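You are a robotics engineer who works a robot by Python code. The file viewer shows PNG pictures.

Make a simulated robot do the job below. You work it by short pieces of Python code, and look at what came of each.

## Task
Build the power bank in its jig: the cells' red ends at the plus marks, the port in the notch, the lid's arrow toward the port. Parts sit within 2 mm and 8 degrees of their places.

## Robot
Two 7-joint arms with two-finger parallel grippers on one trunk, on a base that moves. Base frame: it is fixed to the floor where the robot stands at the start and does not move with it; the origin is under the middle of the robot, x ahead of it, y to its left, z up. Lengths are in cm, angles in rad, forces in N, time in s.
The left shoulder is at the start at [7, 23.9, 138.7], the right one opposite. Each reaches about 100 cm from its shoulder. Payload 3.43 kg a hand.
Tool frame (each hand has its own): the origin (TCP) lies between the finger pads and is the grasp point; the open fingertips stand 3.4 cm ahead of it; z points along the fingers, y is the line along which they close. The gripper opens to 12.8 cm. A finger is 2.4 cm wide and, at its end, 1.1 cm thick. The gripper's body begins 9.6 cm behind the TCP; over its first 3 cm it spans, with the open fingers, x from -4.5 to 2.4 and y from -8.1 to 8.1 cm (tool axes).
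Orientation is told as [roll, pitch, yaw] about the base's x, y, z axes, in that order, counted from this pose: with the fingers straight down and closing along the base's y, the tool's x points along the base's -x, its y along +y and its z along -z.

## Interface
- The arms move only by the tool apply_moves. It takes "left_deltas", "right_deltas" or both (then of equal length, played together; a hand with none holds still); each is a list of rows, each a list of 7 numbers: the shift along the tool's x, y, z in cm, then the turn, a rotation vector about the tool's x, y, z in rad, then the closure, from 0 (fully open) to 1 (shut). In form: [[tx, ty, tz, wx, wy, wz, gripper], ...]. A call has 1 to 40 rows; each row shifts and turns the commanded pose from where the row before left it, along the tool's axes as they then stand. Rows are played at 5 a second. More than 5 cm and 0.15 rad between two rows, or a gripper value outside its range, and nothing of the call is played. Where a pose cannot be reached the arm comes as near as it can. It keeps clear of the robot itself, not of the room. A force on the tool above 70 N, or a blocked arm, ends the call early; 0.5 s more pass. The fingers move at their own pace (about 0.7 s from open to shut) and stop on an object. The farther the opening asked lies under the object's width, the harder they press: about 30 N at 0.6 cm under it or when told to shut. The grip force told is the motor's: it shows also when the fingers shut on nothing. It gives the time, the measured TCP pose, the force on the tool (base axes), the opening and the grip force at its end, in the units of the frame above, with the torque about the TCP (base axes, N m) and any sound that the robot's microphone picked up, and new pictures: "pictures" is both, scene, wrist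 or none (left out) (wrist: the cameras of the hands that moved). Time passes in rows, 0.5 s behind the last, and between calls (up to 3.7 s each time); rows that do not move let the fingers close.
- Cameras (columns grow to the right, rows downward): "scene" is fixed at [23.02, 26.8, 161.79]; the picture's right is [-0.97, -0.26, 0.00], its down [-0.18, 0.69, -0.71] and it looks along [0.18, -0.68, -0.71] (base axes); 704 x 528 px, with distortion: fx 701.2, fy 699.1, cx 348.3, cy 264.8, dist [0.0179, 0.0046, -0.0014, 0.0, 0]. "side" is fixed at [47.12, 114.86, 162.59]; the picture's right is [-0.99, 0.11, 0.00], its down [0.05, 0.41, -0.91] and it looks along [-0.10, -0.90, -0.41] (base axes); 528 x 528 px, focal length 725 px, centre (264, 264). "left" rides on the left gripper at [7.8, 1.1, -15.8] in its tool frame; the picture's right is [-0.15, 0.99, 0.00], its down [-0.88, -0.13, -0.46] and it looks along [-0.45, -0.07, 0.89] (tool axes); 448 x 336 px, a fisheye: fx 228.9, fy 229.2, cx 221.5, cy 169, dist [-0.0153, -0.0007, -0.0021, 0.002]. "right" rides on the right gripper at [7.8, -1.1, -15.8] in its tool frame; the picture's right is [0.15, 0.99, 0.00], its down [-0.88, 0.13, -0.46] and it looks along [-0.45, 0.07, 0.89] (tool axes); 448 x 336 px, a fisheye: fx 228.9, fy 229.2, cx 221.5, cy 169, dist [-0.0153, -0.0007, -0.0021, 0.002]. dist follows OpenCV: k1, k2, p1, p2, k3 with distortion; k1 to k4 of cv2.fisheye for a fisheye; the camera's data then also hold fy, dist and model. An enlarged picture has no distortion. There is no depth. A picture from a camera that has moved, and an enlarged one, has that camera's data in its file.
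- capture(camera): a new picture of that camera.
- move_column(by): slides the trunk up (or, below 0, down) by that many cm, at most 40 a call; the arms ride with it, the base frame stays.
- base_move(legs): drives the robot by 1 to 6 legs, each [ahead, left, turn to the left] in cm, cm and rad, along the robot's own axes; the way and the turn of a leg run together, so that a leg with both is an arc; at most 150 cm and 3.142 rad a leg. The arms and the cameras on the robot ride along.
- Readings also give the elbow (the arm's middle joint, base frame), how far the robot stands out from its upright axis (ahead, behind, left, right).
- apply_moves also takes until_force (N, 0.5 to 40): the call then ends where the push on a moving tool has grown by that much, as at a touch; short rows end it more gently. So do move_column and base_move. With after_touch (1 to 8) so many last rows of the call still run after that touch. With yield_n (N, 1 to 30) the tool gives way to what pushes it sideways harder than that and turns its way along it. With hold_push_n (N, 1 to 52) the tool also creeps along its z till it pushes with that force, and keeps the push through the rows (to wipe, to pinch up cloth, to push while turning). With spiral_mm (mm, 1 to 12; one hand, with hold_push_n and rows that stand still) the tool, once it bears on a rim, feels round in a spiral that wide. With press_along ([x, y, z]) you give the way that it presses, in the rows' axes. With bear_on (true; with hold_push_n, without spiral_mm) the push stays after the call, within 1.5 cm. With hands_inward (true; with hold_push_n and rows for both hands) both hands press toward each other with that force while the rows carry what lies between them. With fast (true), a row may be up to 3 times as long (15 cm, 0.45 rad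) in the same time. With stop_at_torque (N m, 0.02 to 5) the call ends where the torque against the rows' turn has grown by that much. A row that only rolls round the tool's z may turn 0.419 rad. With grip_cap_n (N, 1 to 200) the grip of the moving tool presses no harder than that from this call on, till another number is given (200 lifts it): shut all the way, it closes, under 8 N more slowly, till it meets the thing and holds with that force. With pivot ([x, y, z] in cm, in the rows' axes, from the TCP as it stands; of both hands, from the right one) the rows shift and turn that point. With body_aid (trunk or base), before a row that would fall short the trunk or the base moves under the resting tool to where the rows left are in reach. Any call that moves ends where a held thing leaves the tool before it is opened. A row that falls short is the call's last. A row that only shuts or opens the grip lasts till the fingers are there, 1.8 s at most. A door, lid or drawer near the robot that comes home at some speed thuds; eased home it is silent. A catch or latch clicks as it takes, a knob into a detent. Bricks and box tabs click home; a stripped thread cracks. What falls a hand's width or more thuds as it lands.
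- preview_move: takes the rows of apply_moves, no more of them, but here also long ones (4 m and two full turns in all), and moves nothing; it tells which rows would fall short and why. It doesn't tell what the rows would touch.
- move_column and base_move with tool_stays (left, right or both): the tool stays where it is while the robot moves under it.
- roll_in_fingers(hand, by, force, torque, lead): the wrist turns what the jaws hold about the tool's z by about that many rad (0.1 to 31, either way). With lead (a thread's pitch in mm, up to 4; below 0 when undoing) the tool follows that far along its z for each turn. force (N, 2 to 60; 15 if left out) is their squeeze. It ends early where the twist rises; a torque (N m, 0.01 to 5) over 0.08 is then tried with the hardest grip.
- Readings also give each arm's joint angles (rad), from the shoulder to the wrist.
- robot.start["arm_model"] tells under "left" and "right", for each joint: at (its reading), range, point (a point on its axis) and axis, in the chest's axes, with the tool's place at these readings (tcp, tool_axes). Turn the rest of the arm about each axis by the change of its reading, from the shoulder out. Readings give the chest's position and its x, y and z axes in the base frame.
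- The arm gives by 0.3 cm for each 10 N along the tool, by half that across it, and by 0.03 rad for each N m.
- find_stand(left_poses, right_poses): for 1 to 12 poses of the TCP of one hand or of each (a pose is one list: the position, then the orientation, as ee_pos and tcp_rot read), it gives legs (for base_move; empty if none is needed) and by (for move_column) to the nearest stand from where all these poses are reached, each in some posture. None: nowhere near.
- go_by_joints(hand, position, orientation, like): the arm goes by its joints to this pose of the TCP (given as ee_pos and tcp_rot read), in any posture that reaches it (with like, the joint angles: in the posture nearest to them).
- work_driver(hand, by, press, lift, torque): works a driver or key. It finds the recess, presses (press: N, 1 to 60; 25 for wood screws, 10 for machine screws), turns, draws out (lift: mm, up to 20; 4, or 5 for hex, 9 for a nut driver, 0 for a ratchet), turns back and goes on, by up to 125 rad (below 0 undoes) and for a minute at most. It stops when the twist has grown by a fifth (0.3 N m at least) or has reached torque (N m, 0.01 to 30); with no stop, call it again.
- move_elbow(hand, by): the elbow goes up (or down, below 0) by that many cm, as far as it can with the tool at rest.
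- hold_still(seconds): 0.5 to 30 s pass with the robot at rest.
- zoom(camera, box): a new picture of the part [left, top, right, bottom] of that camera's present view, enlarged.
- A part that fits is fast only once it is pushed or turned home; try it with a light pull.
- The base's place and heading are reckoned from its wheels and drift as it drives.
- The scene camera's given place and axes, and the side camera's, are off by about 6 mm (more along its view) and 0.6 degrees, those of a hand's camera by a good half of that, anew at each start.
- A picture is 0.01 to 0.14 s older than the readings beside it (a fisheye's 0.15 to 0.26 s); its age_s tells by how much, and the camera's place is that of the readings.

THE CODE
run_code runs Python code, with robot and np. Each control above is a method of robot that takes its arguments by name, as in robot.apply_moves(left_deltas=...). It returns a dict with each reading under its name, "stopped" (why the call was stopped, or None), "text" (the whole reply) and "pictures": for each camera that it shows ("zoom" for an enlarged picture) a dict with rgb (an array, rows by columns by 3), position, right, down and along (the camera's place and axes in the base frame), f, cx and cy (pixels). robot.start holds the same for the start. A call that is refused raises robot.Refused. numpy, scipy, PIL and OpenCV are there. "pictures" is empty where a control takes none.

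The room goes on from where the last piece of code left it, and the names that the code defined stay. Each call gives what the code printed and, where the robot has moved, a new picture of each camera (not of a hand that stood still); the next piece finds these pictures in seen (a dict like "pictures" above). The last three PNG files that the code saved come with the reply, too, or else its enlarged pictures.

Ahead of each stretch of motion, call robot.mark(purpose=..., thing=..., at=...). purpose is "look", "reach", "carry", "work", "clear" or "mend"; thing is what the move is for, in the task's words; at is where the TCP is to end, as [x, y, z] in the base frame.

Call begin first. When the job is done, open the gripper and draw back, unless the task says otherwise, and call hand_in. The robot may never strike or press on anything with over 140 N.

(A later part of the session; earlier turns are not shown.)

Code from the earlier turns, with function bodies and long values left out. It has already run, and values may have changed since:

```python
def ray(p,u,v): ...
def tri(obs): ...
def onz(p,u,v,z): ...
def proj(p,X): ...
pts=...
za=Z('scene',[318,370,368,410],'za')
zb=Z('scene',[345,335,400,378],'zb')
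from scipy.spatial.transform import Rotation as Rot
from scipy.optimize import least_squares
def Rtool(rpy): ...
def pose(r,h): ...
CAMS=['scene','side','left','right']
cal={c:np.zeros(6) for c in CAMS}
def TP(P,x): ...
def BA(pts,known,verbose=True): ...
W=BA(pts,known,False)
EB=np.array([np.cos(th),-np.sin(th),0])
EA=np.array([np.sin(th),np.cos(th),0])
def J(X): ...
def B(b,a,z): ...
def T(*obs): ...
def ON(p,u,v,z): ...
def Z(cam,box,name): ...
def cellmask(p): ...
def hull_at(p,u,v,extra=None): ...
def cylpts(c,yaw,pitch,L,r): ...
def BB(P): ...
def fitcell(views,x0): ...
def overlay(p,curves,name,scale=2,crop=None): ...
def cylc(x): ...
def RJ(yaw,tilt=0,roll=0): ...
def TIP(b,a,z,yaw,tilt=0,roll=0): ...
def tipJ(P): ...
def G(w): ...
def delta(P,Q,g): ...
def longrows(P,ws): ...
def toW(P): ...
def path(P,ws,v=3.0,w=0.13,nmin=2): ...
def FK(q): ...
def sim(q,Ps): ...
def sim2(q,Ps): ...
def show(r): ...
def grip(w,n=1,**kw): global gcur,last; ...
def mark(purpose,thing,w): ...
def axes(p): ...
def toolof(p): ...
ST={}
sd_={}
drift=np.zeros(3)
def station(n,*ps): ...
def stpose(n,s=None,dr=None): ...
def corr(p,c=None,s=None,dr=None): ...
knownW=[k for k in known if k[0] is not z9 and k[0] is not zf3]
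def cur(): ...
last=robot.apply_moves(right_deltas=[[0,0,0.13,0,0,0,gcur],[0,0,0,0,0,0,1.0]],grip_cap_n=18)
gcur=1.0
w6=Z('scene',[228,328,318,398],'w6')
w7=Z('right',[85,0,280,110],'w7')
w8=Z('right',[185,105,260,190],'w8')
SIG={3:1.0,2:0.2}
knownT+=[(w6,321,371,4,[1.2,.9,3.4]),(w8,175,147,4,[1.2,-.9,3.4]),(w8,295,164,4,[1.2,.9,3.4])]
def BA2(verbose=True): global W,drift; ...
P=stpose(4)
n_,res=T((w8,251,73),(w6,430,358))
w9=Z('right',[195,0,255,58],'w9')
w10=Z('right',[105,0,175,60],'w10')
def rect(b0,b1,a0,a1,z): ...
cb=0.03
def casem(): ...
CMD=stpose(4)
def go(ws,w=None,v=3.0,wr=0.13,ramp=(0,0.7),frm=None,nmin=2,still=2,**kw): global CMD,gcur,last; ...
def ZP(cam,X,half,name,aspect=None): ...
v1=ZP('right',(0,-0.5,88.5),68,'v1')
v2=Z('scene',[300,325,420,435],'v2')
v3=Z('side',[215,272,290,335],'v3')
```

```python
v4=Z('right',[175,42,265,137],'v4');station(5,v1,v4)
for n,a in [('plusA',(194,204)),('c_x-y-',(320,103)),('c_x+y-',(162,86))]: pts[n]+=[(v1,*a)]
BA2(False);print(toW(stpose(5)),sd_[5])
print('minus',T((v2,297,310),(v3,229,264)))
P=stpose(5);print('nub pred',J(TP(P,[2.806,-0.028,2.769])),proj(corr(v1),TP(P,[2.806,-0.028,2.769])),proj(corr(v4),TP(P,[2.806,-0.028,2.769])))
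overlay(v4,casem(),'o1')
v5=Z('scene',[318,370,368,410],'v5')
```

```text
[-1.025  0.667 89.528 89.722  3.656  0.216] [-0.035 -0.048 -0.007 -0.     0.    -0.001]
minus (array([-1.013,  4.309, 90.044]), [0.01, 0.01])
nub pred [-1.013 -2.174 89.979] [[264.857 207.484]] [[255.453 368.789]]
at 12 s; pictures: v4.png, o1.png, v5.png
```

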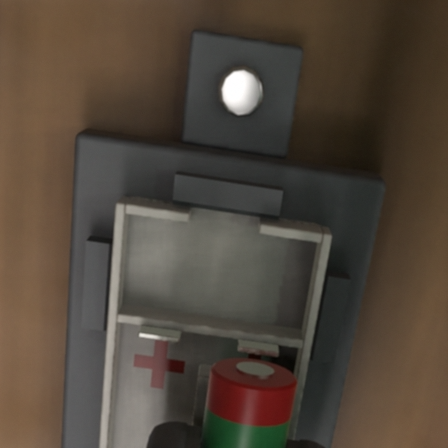

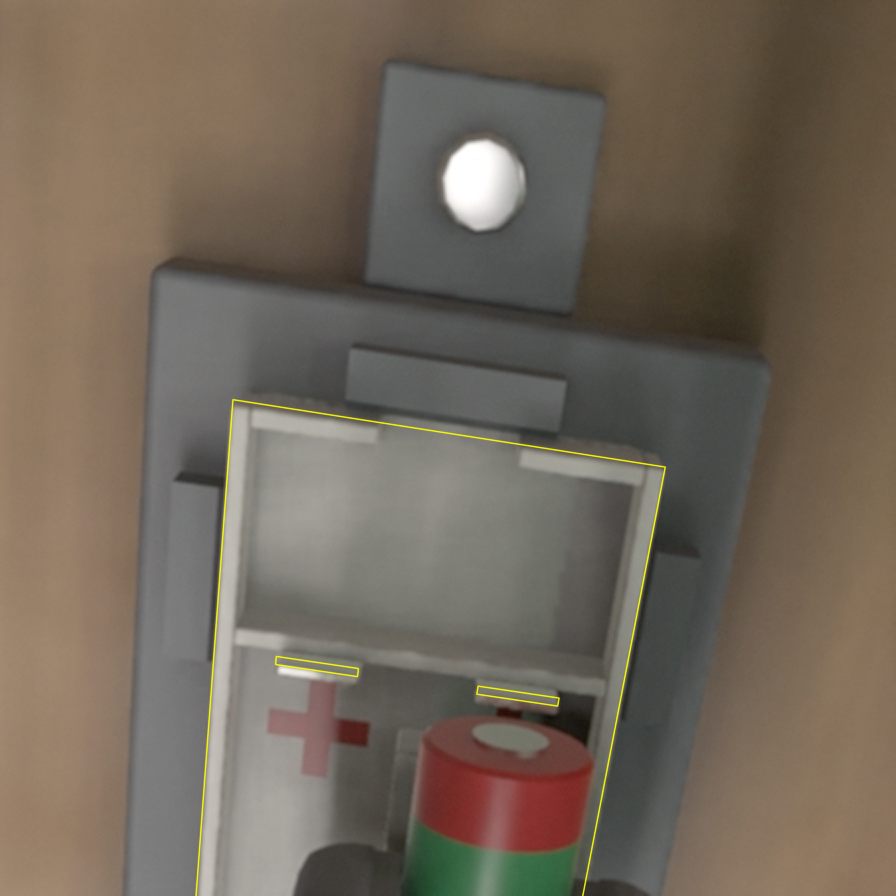

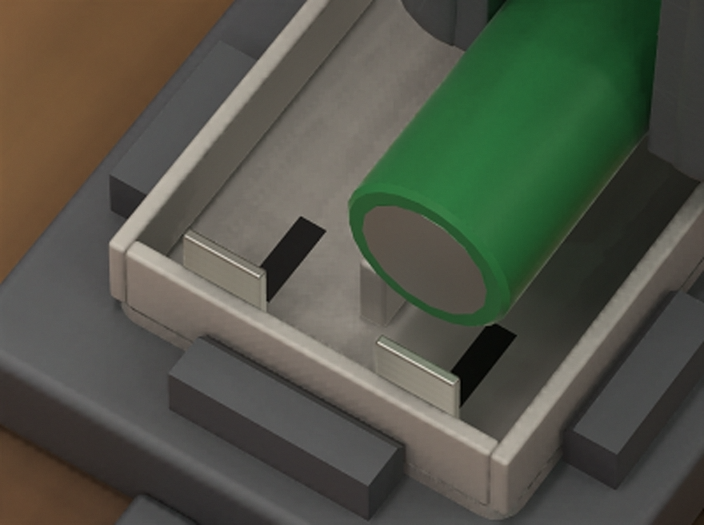

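```python
go([(-1.08,0.74,89.3,89.9,3.8),(-1.08,0.745,88.44,89.9,3.8)],v=0.3,frm=stpose(5),until_force=4)
v5=Z('scene',[318,370,368,410],'v5');v3=Z('side',[215,272,290,335],'v3');v6=Z('right',[180,62,260,142],'v6')
```

```text
7 rows
tip [-1.226  0.665 88.567 89.775  3.667  0.172] w 1.71 grip 17.5 F(b,a,z) [-0.762  0.373 -0.5  ] T [0.02, -0.01, -0.01] stopped None
  elbow [-14.247 -21.352 139.43 ] [-0.489, 1.658, -0.379, 2.168, 1.087, -0.77, -0.454] chest [3.62, 23.64, 138.67]
  >> right joints allow a turn about the tool's z of: [3.491, -4.712]
at 14 s; pictures: scene, right, side, v5.png, v3.png, v6.png
```

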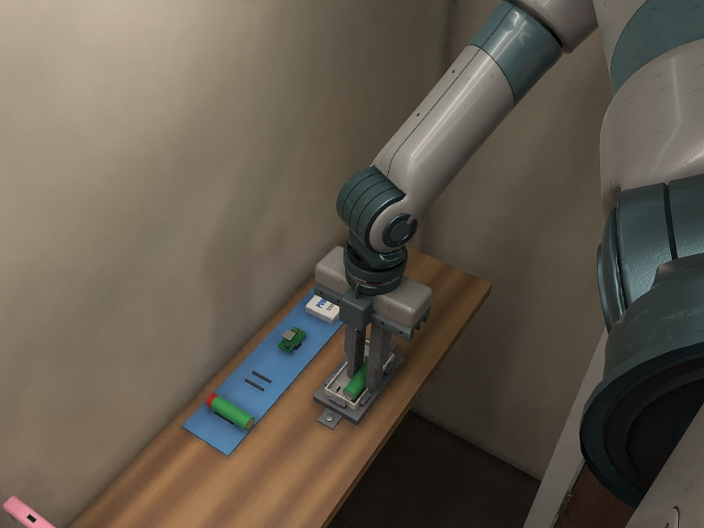

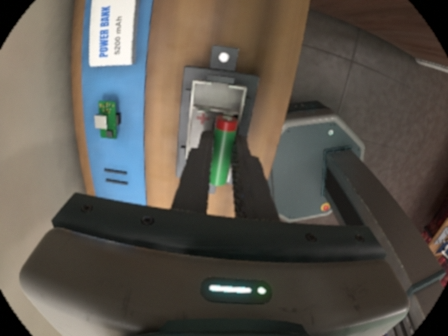

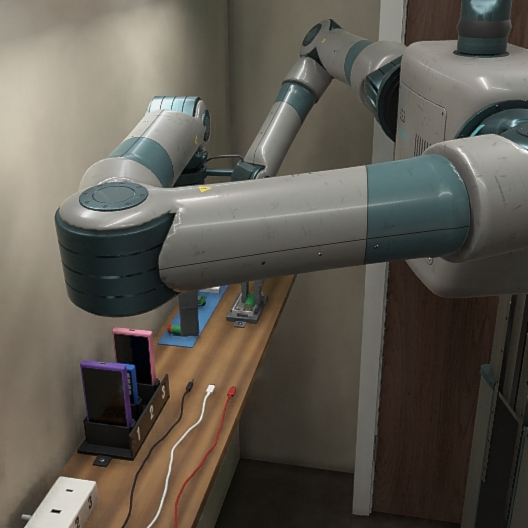

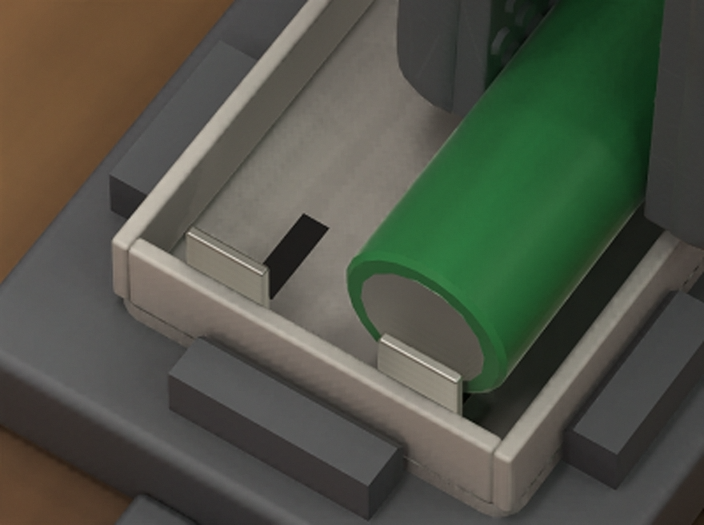

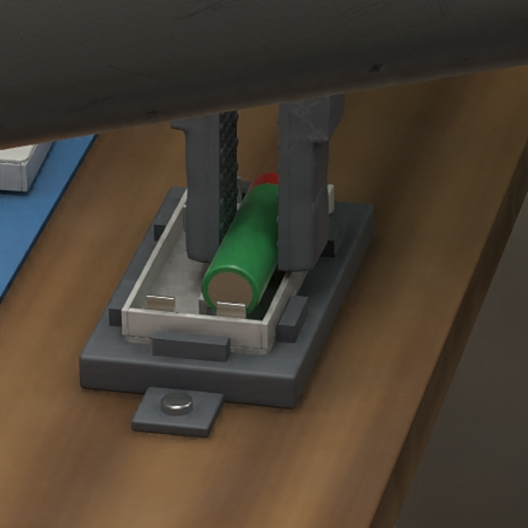

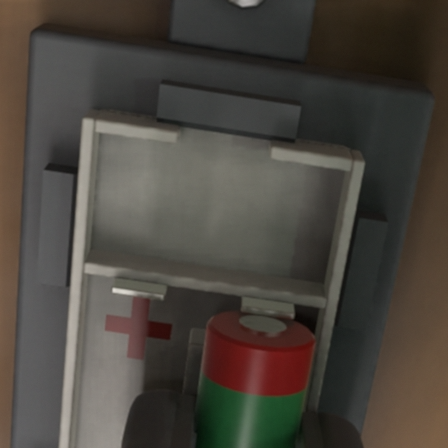

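```python
print('minus',T((v5,422,329),(v3,230.5,292)))
mark('clear','first cell',(-1.08,0.745,88.44,90,4))
grip(2.7,n=2)
v5=Z('scene',[318,370,368,410],'v5');v3=Z('side',[215,272,290,335],'v3');v6=Z('right',[170,62,280,190],'v6')
```

```text
minus (array([-1.079,  4.434, 89.152]), [0.0, 0.0])
tip [-1.2    0.669 88.528 89.775  3.953  0.172] w 2.72 grip 0.1 F(b,a,z) [-0.1  0.6  0. ] T [-0.05, -0.01, -0.02] stopped None
  elbow [-14.129 -21.512 139.31 ] [-0.489, 1.656, -0.375, 2.164, 1.094, -0.771, -0.461] chest [3.61, 23.62, 138.67]
  >> right joints allow a turn about the tool's z of: [3.491, -4.712]
at 15 s; pictures: scene, right, side, v5.png, v3.png, v6.png
```

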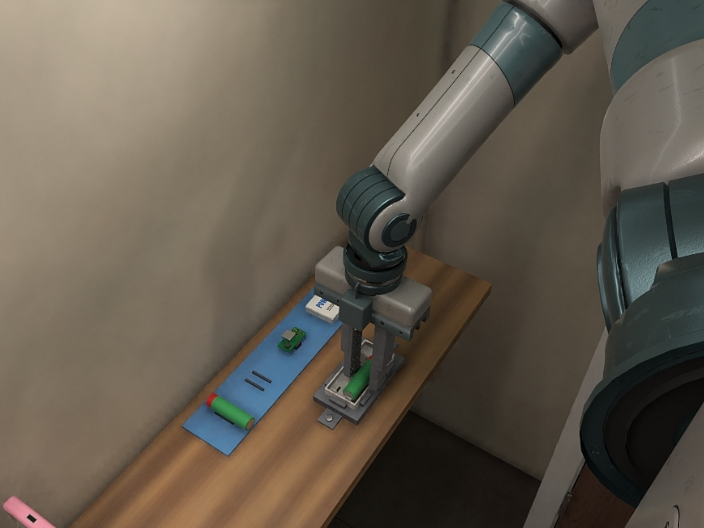

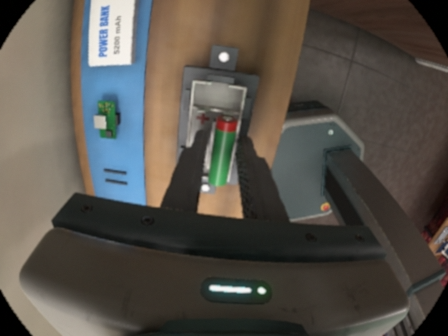

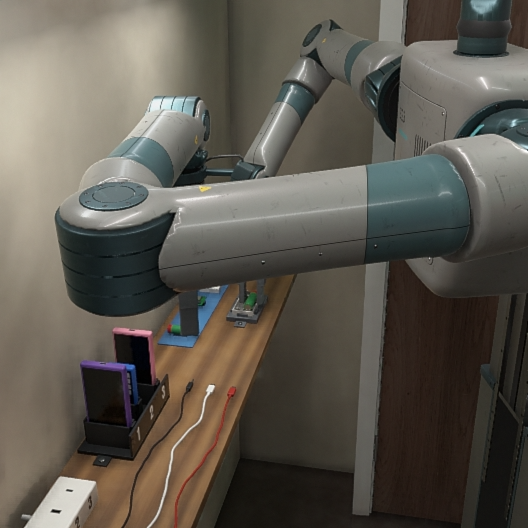

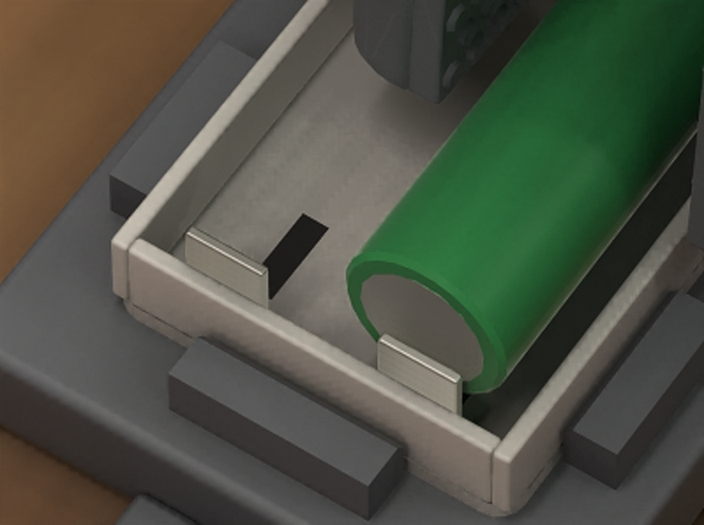

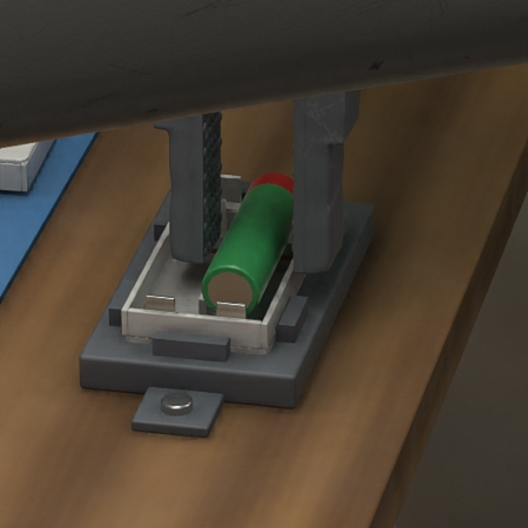

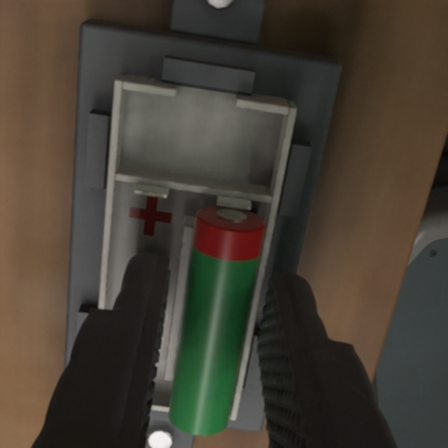

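```python
mark('work','first cell',(-1.08,1.1,89.25,90,0))
go([(-1.08,0.85,90.0,90,2),(-1.08,1.1,90.7,90,0)],w=0,v=0.7,ramp=(0.75,1.0),still=1)
go([(-1.08,1.1,88.5,90,0)],v=0.3,until_force=20,still=0)
v5=Z('scene',[318,370,368,410],'v5');v3=Z('side',[215,272,290,335],'v3');v6=Z('right',[170,62,280,190],'v6')
```

```text
5 rows
tip [-1.2    1.103 90.51  90.004  0.229  0.229] w 0.35 grip 0.1 F(b,a,z) [ 0.092  0.349 -0.4  ] T [-0.01, 0.01, 0.01] stopped None
  elbow [-14.164 -21.472 140.15 ] [-0.475, 1.667, -0.337, 2.232, 1.065, -0.892, -0.393] chest [3.63, 23.63, 138.67]
  >> right joints allow a turn about the tool's z of: [3.316, -4.712]
9 rows
tip [-1.163  1.046 89.16  90.061 -0.    -0.115] w 0.0 grip 16.1 F(b,a,z) [-1.371 -2.478 17.   ] T [-0.09, 0.15, -0.01] stopped None
  elbow [-15.668 -21.987 136.47 ] [-0.471, 1.564, -0.286, 2.197, 1.059, -0.984, -0.461] chest [3.39, 23.9, 138.7]
  >> right joints allow a turn about the tool's z of: [4.189, -2.443]
  >> heard: snap
at 19 s; pictures: scene, right, side, v5.png, v3.png, v6.png
```

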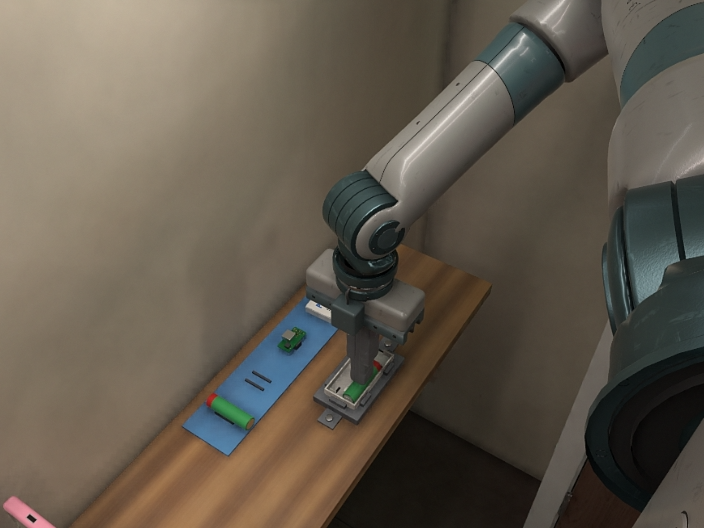

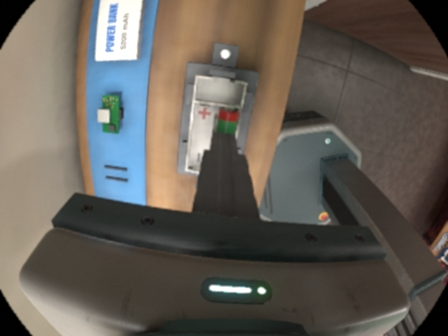

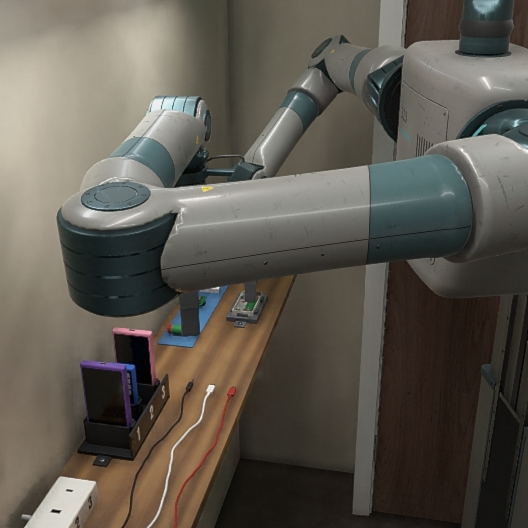

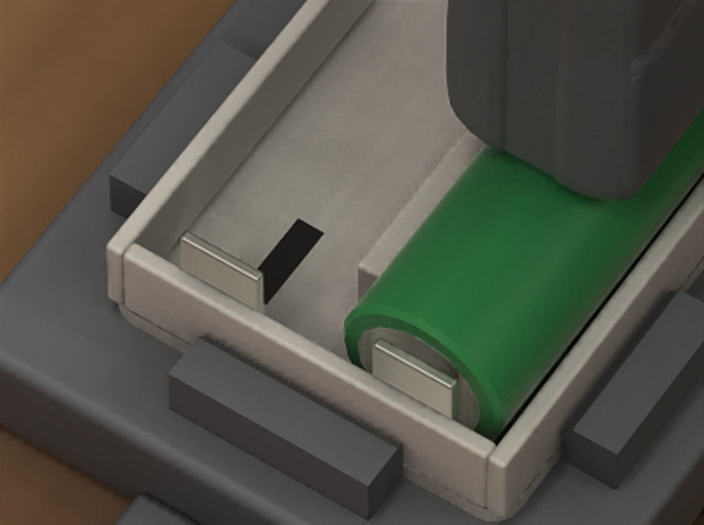

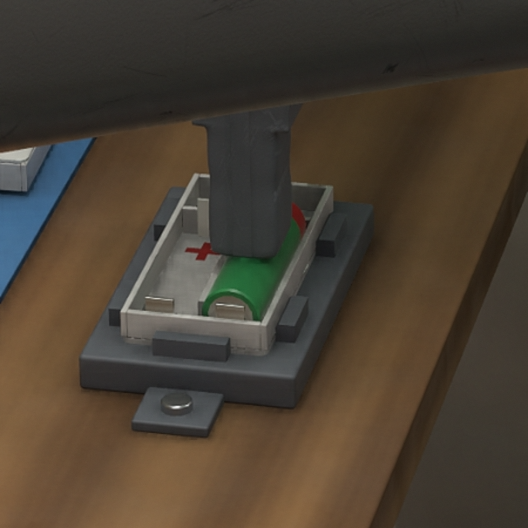

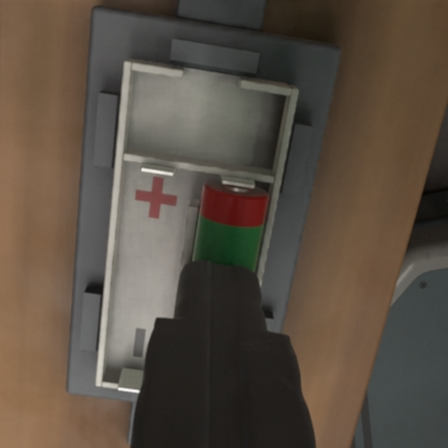

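```python
mark('reach','second cell',(10.5,13.52,86.93,0,3))
go([(-1.0,1.3,91,86,0),(3.5,7,93,30,2),(9.5,13,91.5,2,3),(10.5,13.52,88.9,0,3)],w=3.1,ramp=(0.2,0.6))
u1=Z('right',[185,95,260,185],'u1');u2=Z('scene',[185,365,275,440],'u2');u3=Z('right',[20,0,330,200],'u3')
station(6,u1,u3)
for n in W: print(n,proj(corr(u3),W[n])[0])
print(toW(stpose(6)))
```

```text
18 rows
tip [10.206 13.533 88.954 -0.008  2.922  0.   ] w 3.08 grip 0.0 F(b,a,z) [0.187 0.381 0.   ] T [-0.01, -0.02, -0.01] stopped None
  elbow [-13.92 -11.78 113.41] [0.173, 0.934, -0.375, 2.037, 0.899, -1.686, 0.922] chest [3.66, 23.73, 138.63]
  >> right joints allow a turn about the tool's z of: [2.443, -4.189]
screwN [296.572 222.21 ]
screwF [157.473 197.458]
plusB [209.173 191.826]
c_x+y+ [270.835 242.277]
c_x-y+ [266.828 184.595]
c_x-y- [155.778 163.335]
c_x+y- [175.25  226.309]
mat1 [365.044 346.655]
mat2 [376.303 301.228]
mat3 [ 92.006 258.646]
mat4 [123.922 315.113]
plusA [214.803 219.841]
port_f+ [246.562 321.635]
port_b+ [244.915 312.021]
port_b- [234.332 310.855]
port_f- [236.262 320.479]
nub2 [283.379 297.539]
minus1 [344.537 299.086]
[10.265 13.737 89.112 -0.028  2.848 -0.061]
at 22 s; pictures: scene, right, side, u1.png, u2.png, u3.png
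```

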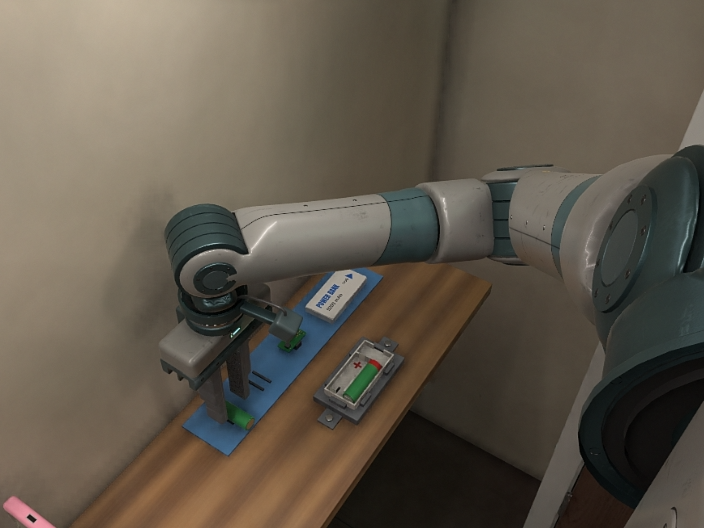

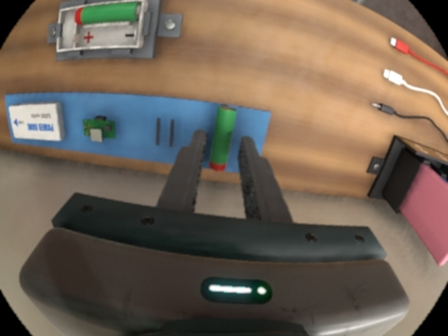

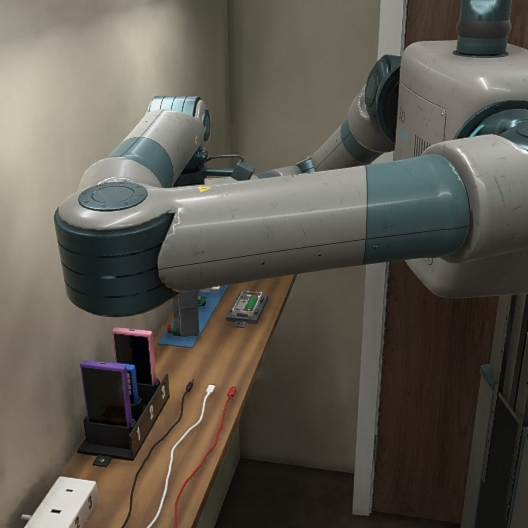

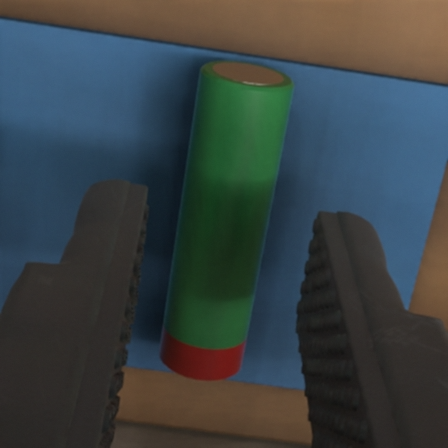

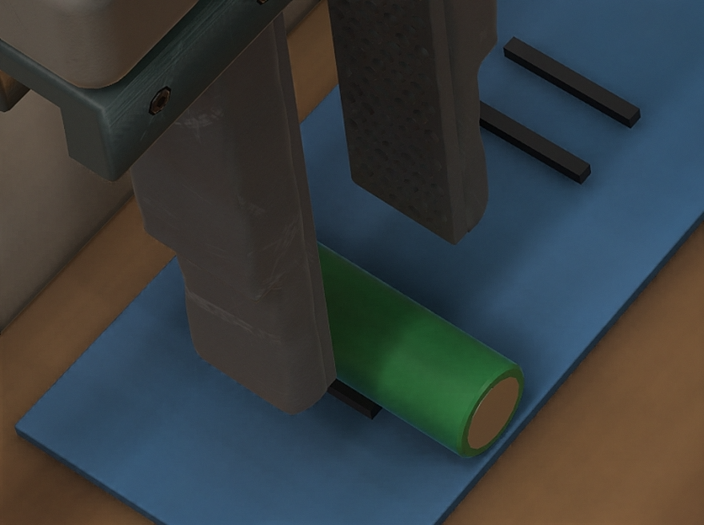

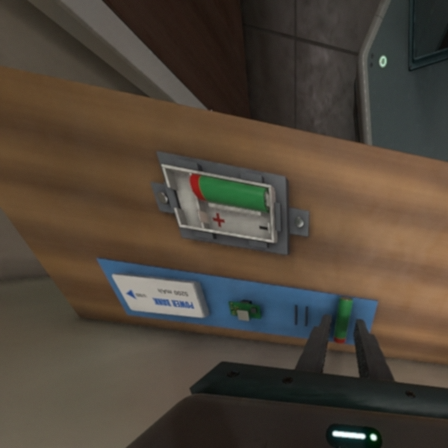

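```python
print(proj(corr(u1),W['minus1']),u3['f'],u3['cx'],u3['cy'])
P=stpose(6)
for x in([1.2,-1.55,3.4],[-1.2,-1.55,3.4],[1.2,1.55,3.4]): print(proj(corr(u2),TP(P,x)))
u4=Z('right',[40,0,195,150],'u4');station(6,u4)
for n in W: print(n,proj(corr(u4),W[n])[0])
```

```text
[[237.466  77.412]] 159.4 341.8 341.8
[[454.651 255.58 ]]
[[349.261 188.924]]
[[340.019 382.216]]
screwN [391.663 212.74 ]
screwF [ 99.065 160.674]
plusB [207.817 148.827]
c_x+y+ [337.524 254.952]
c_x-y+ [329.095 133.617]
c_x-y- [95.5   88.896]
c_x+y- [136.459 221.363]
mat1 [535.694 474.513]
mat2 [559.377 378.957]
mat3 [-38.646 289.385]
mat4 [ 28.491 408.163]
plusA [219.66  207.757]
port_f+ [286.467 421.882]
port_b+ [283.002 401.659]
port_b- [260.739 399.207]
port_f- [264.8   419.451]
nub2 [363.912 371.196]
minus1 [492.557 374.451]
at 22 s; pictures: u4.png
```

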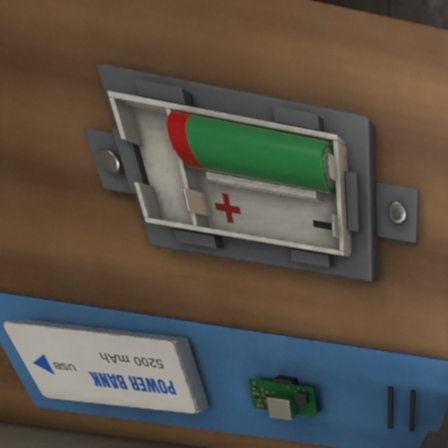

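```python
last=robot.hold_still(seconds=0.5);show(last)
del ST[6],sd_[6]
u1=Z('right',[185,95,260,185],'u1');u2=Z('scene',[185,365,275,440],'u2');u4=Z('right',[40,0,195,150],'u4');station(6,u1,u4)
P=stpose(6);print(toW(P),proj(corr(u1),W['minus1']))
for x in([1.2,-1.55,3.4],[-1.2,-1.55,3.4],[1.2,1.55,3.4]): print(proj(corr(u2),TP(P,x)))
for n in ['screwN','screwF']: print(n,proj(corr(u4),W[n])[0])
```

```text
tip [10.196 13.53  88.944  0.05   2.922  0.   ] w 3.08 grip 0.0 F(b,a,z) [-0.722 -0.67   0.1  ] T [0.03, 0.03, -0.02] stopped None
  elbow [-13.92 -11.78 113.41] [0.173, 0.935, -0.375, 2.037, 0.897, -1.684, 0.922] chest [3.67, 23.73, 138.63]
[10.262 13.738 89.1    0.006  2.898 -0.067] [[237.505  77.709]]
[[454.825 256.073]]
[[349.382 189.41 ]]
[[340.291 382.748]]
screwN [391.659 212.627]
screwF [ 98.597 160.251]
at 23 s; pictures: scene, side, u1.png, u2.png, u4.png
```

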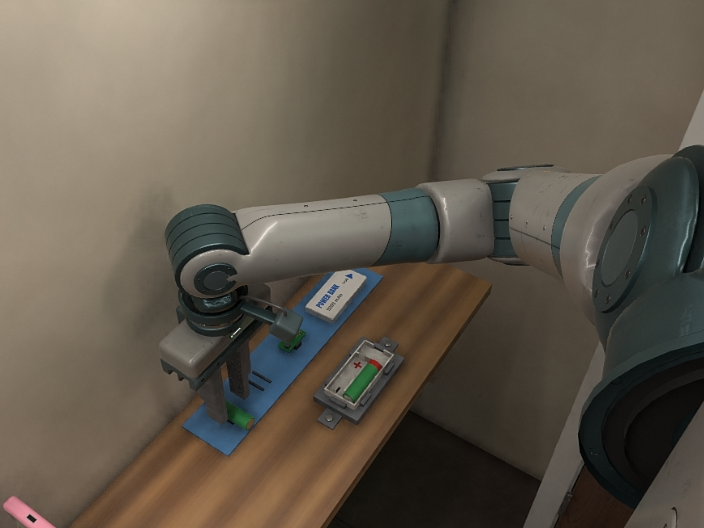

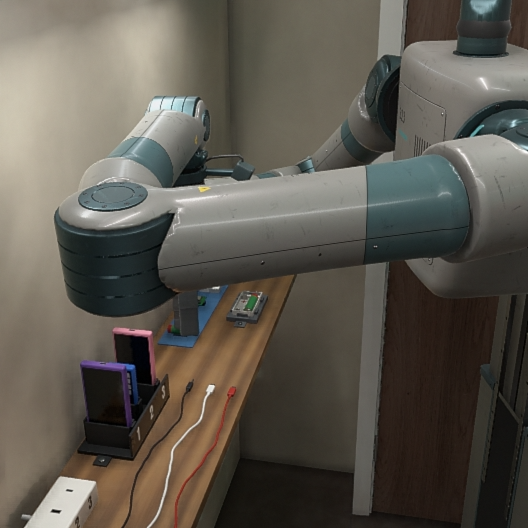

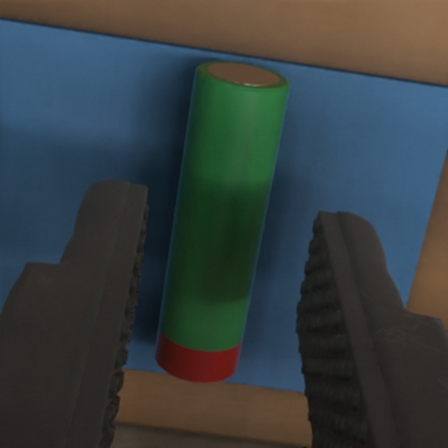

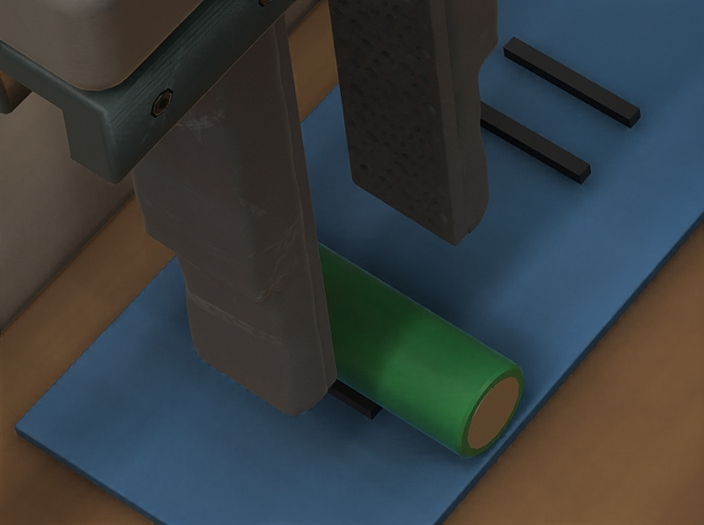

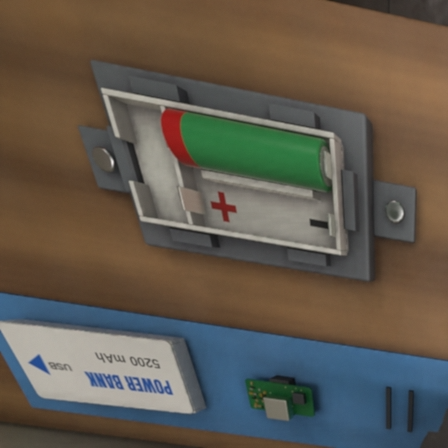

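```python
def locate(n,wobs,tobs=(),sig=0.1):
    def f(x):
        s=dict(sd_);s[n]=x;res=[];P=stpose(n,s)
        def E(p,u,v,Xn,s0):
            q=corr(p,None,s);d=Xn-q['position'];k=d@q['along']/p['f'];sg=np.hypot(s0,k)
            return [(d@q['right']-(u-p['cx'])*k)/sg,(d@q['down']-(v-p['cy'])*k)/sg]
        for p,u,v,X in wobs: res+=E(p,u,v,X,0.02)
        for p,u,v,X in tobs: res+=E(p,u,v,TP(P,X),0.035)
        return np.r_[res,x[:3]/sig,x[3:]/0.002]
    r=least_squares(f,np.zeros(6),x_scale='jac');sd_[n]=r.x;print('loc',toW(stpose(n)),'d',r.x[:3],'res',r.fun.round(1));return stpose(n)
P=locate(6,[(u4,394,211,W['screwN']),(u4,103,158.5,W['screwF']),(u1,244,74,W['minus1'])],[(u2,456,246,[1.2,-1.55,3.4]),(u2,352,181,[-1.2,-1.55,3.4]),(u2,337,378,[1.2,1.55,3.4])])
go([(10.4,13.52,88,0,3),(10.45,13.52,86.88,0,3)],v=0.9,frm=P,still=1)
grip(0,n=2,grip_cap_n=18)
u5=Z('right',[185,95,260,185],'u5');u6=Z('scene',[185,365,275,440],'u6');u7=Z('right',[40,0,195,150],'u7');station(7,u5,u7)
```

```text
loc [10.335 13.635 89.158  0.043  2.887  0.015] d [ 0.038 -0.117  0.058] res [ 0.2  0.4 -0.8  0.4 -0.2 -0.  -0.5  0.9 -1.1  0.2  1.6 -1.5  0.4 -1.2  0.6 -0.6  0.3  0.3]
5 rows
tip [10.333 13.488 86.495  0.107  3.094 -0.344] w 3.08 grip 0.1 F(b,a,z) [ 0.127 -0.062  0.2  ] T [-0.01, 0.0, 0.03] stopped None
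  elbow [-14.434 -11.481 112.43 ] [0.15, 0.92, -0.389, 1.993, 0.864, -1.632, 0.895] chest [3.66, 23.73, 138.63]
  >> right joints allow a turn about the tool's z of: [2.618, -4.189]
tip [10.323 13.514 86.515  0.05   3.037 -0.458] w 1.81 grip 17.7 F(b,a,z) [-0.488  1.735 -1.   ] T [0.16, 0.01, -0.07] stopped None
  elbow [-14.4   -11.458 112.46 ] [0.148, 0.92, -0.387, 1.993, 0.866, -1.628, 0.895] chest [3.66, 23.77, 138.63]
  >> right joints allow a turn about the tool's z of: [2.618, -4.189]
at 25 s; pictures: scene, right, side, u5.png, u6.png, u7.png
```

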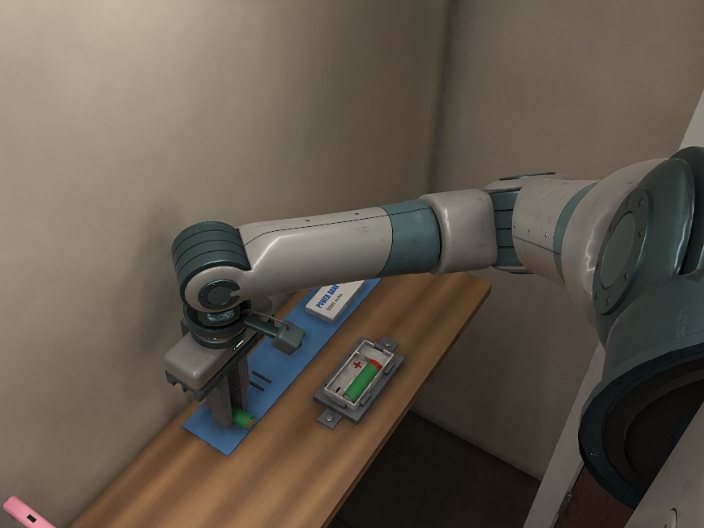

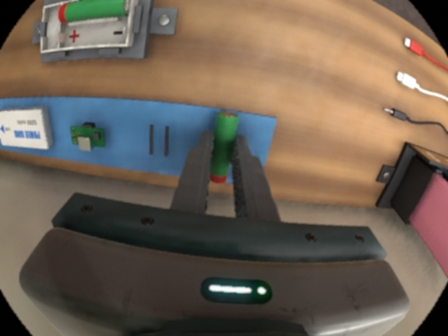

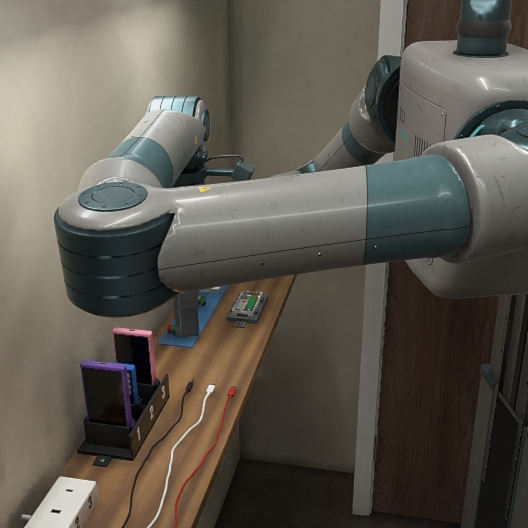

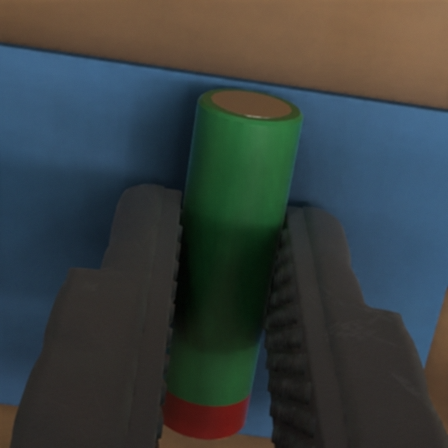

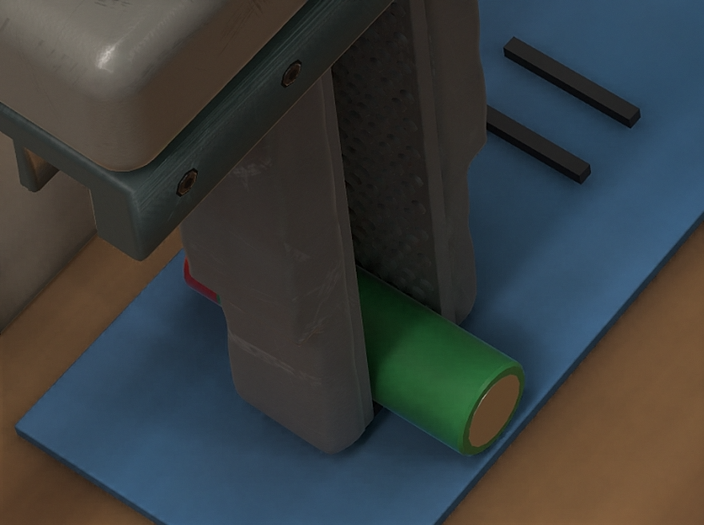

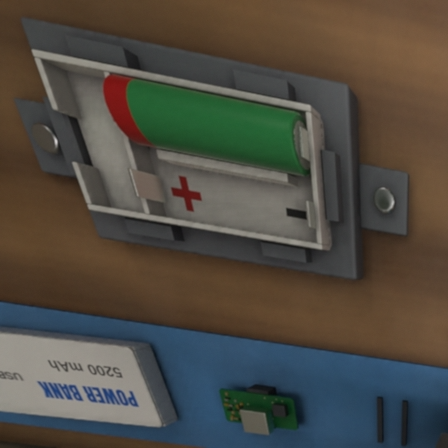

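```python
P=locate(7,[(u7,385,200,W['screwN']),(u7,43,138,W['screwF']),(u7,272,435,W['port_f+']),(u7,246,432,W['port_f-'])],[(u6,374,417,[1.2,.9,3.4])])
m,res=T((u5,252,104),(u6,495,411));mT=P[1].T@(B(*m)-P[0]);print(m,res,mT)
axT=P[1].T@EB
e=m[2]-toW(P)[2]+0.06;print('e',e)
for ph in(12,15,18,21):
    s,c=np.sin(np.radians(ph)),np.cos(np.radians(ph));print(ph,(e+.92-2.22*s)/c,(e+1.17*s)/c-0.03)
cT=mT+3.27*axT
def wp_for(pT,X,yaw,tilt,roll=0,lean=0):
    R=Rot.from_rotvec(EA*np.radians(lean)).as_matrix()@RJ(yaw,tilt,roll)
    return toW((B(*X)-R@pT,R))
print(wp_for(cT,(1.14,1.17,90,),-90,3,0,16))
```

```text
loc [10.486 13.505 86.799  0.006  3.091 -0.35 ] d [ 0.049 -0.029  0.012] res [-1.1 -0.2  0.9 -0.  -3.  -0.1 -1.2  0.2  2.  -2.2  0.5 -0.3  0.1 -0.3 -0.5 -0.4]
[ 7.332 13.483 87.274] [0.0, 0.0] [ 3.124 -0.017  2.755]
e 0.5354965282376987
12 1.0161376195950644 0.7661510163806127
15 0.9119936791569688 0.8378873555211983
18 0.8090778913148344 0.9132104152451811
21 0.7068696616992644 0.9927153463232572
[  1.027   1.286  89.538 -89.172   2.884  16.021]
at 25 s; pictures: none, as the robot has not moved
```

```python
BODY=np.array([[x,y,z] for x,y in[(2.5,8.3),(2.5,-8.3),(-2.5,8.3),(-2.5,-8.3),(-4.5,3),(-4.5,-3)] for z in(-9.6,-14.5)]+[[10,-1,-16]])
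def wallgap(ws,frm=None):
    _,Ps=path(CMD if frm is None else frm,ws)
    return min(16.4-max(max(J(TP(P,x))[0] for x in BODY),J(TP(P,[0,0,-23.6]))[0]+4.8) for P in Ps)
wf=wp_for(cT,(1.14,1.17,90.3),-90,3.09,-0.35,17)
ws=[(10.2,13.3,89.5,-1,3),(7,9.5,92,-20,3,1),(2.4,3.2,92.3,-72,3,11),wf]
print(wallgap(ws,P))
mark('carry','second cell',wp_for(cT,(1.14,1.17,89.2),-90,3.09,-0.35,17))
if wallgap(ws,P)>1.2:
    go(ws,frm=P,still=4)
    t1=Z('right',[165,45,285,190],'t1');t2=Z('scene',[318,345,398,410],'t2');t3=Z('side',[215,272,290,335],'t3');station(8,t1)
```

```text
2.1556500848354094
20 rows
tip [  0.991   1.061  89.848 -89.16    3.209  16.673] w 1.73 grip 16.3 F(b,a,z) [ 0.638 -0.627 -1.1  ] T [0.03, 0.03, 0.01] stopped None
  elbow [-16.982 -18.705 121.56 ] [-0.072, 1.182, -0.236, 1.967, 1.251, -1.698, 2.351] chest [3.59, 23.62, 138.43]
  >> right joints allow a turn about the tool's z of: [0.698, -5.411]
at 29 s; pictures: scene, right, side, t1.png, t2.png, t3.png
```

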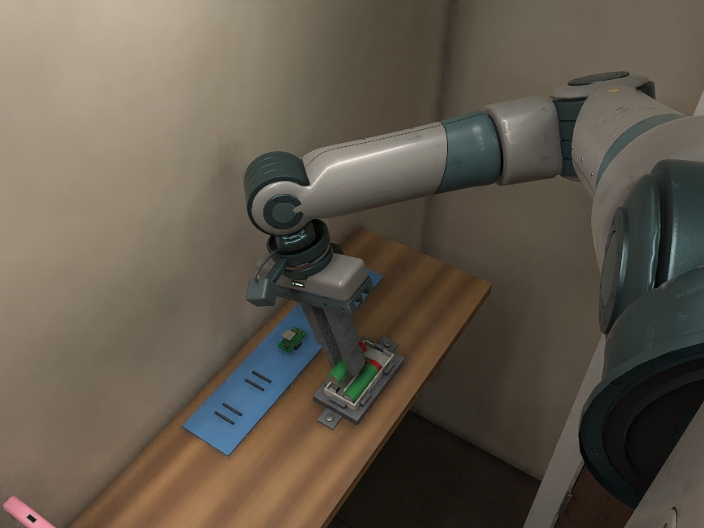

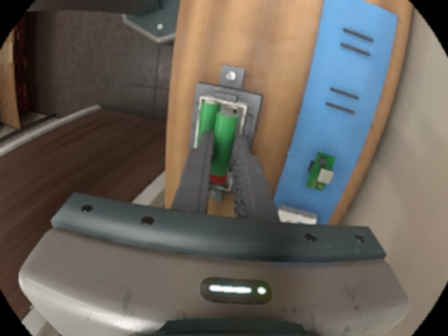

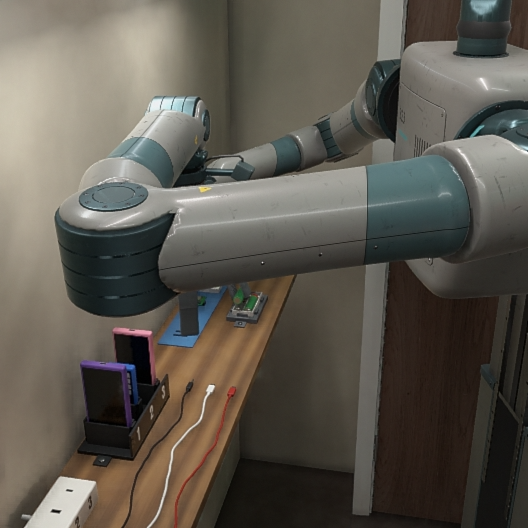

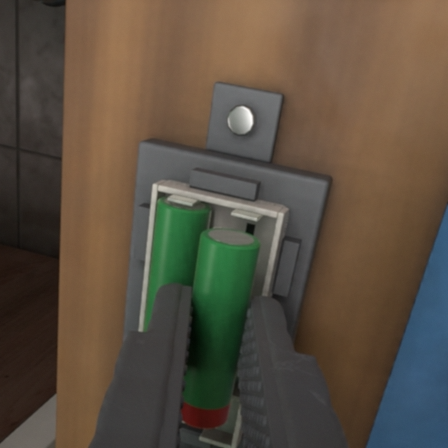

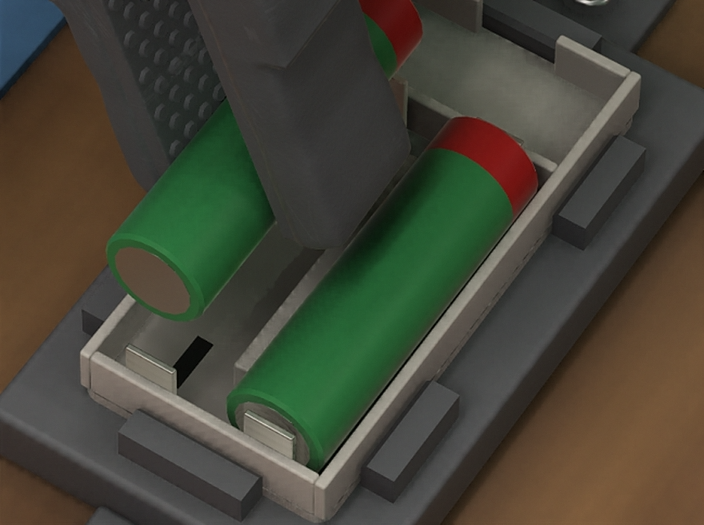

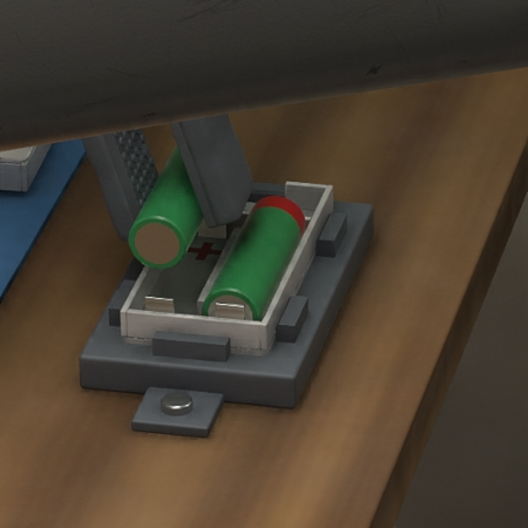

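```python
print('case corners',ON(t2,80,353,88.31),ON(t2,325,488,88.31),ON(t2,641,77,88.31),'was',ON(za,109,241,88.31),ON(za,508,463,88.31),ON(zb,614,233,88.31))
print('minus',T((t2,153,280),(t3,156,243)))
dc=0.04*EA
P=locate(8,[(t1,241,120,W['screwN']),(t1,153,184,W['c_x-y+']+dc),(t1,287,209,W['c_x+y+']+dc)],[(t2,153,280,mT),(t3,156,243,mT)])
print(J(TP(P,mT)),J(TP(P,mT+6.5*axT)),proj(corr(t1),TP(P,mT)),T((t2,153,280),(t3,156,243),(t1,231,237)))
```

```text
case corners [ 2.307  4.831 88.31 ] [-2.259  4.802 88.31 ] [-2.26  -4.693 88.31 ] was [ 2.317  4.773 88.31 ] [-2.274  4.765 88.31 ] [-2.231 -4.764 88.31 ]
minus (array([ 1.225,  4.358, 90.55 ]), [0.02, 0.02])
loc [  1.074   1.161  90.093 -89.05    3.214  16.677] d [ 0.12  -0.108  0.036] res [ 0.7 -0.1  0.8 -1.  -2.8  2.1  1.  -0.4  1.3  0.   1.2 -1.1  0.4 -0.2 -0.1 -0.5]
[ 1.19   4.318 90.539] [ 1.195 -2.182 90.569] [[231.259 236.905]] (array([ 1.213,  4.344, 90.555]), [0.02, 0.03, 0.04])
at 29 s; pictures: none, as the robot has not moved
```

```python
w0=toW(P)
go([w0+[-.07,.075,-.5,0,0,0],w0+[-.075,.08,-1.42,0,0,0]],v=0.3,frm=P,until_force=4)
t1=Z('right',[185,70,265,150],'t1');t2=Z('scene',[318,345,398,410],'t2');t3=Z('side',[215,272,290,335],'t3')
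```

```text
8 rows
tip [  1.005   1.266  88.678 -89.103   3.209  16.673] w 1.73 grip 16.1 F(b,a,z) [-0.478  0.47   1.4  ] T [0.02, -0.02, 0.04] stopped stopped in row 6 (right hand): the force on the tool changed by as much as was asked; the commanded pose now lies on the row's line, as far along as the tool got
  elbow [-17.328 -18.496 120.78 ] [-0.065, 1.161, -0.253, 1.946, 1.229, -1.691, 2.34] chest [3.6, 23.63, 138.42]
  >> right joints allow a turn about the tool's z of: [0.698, -5.411]
  >> stopped in row 6 (right hand): the force on the tool changed by as much as was asked; the commanded pose now lies on the row's line, as far along as the tool got
at 31 s; pictures: scene, right, side, t1.png, t2.png, t3.png
```

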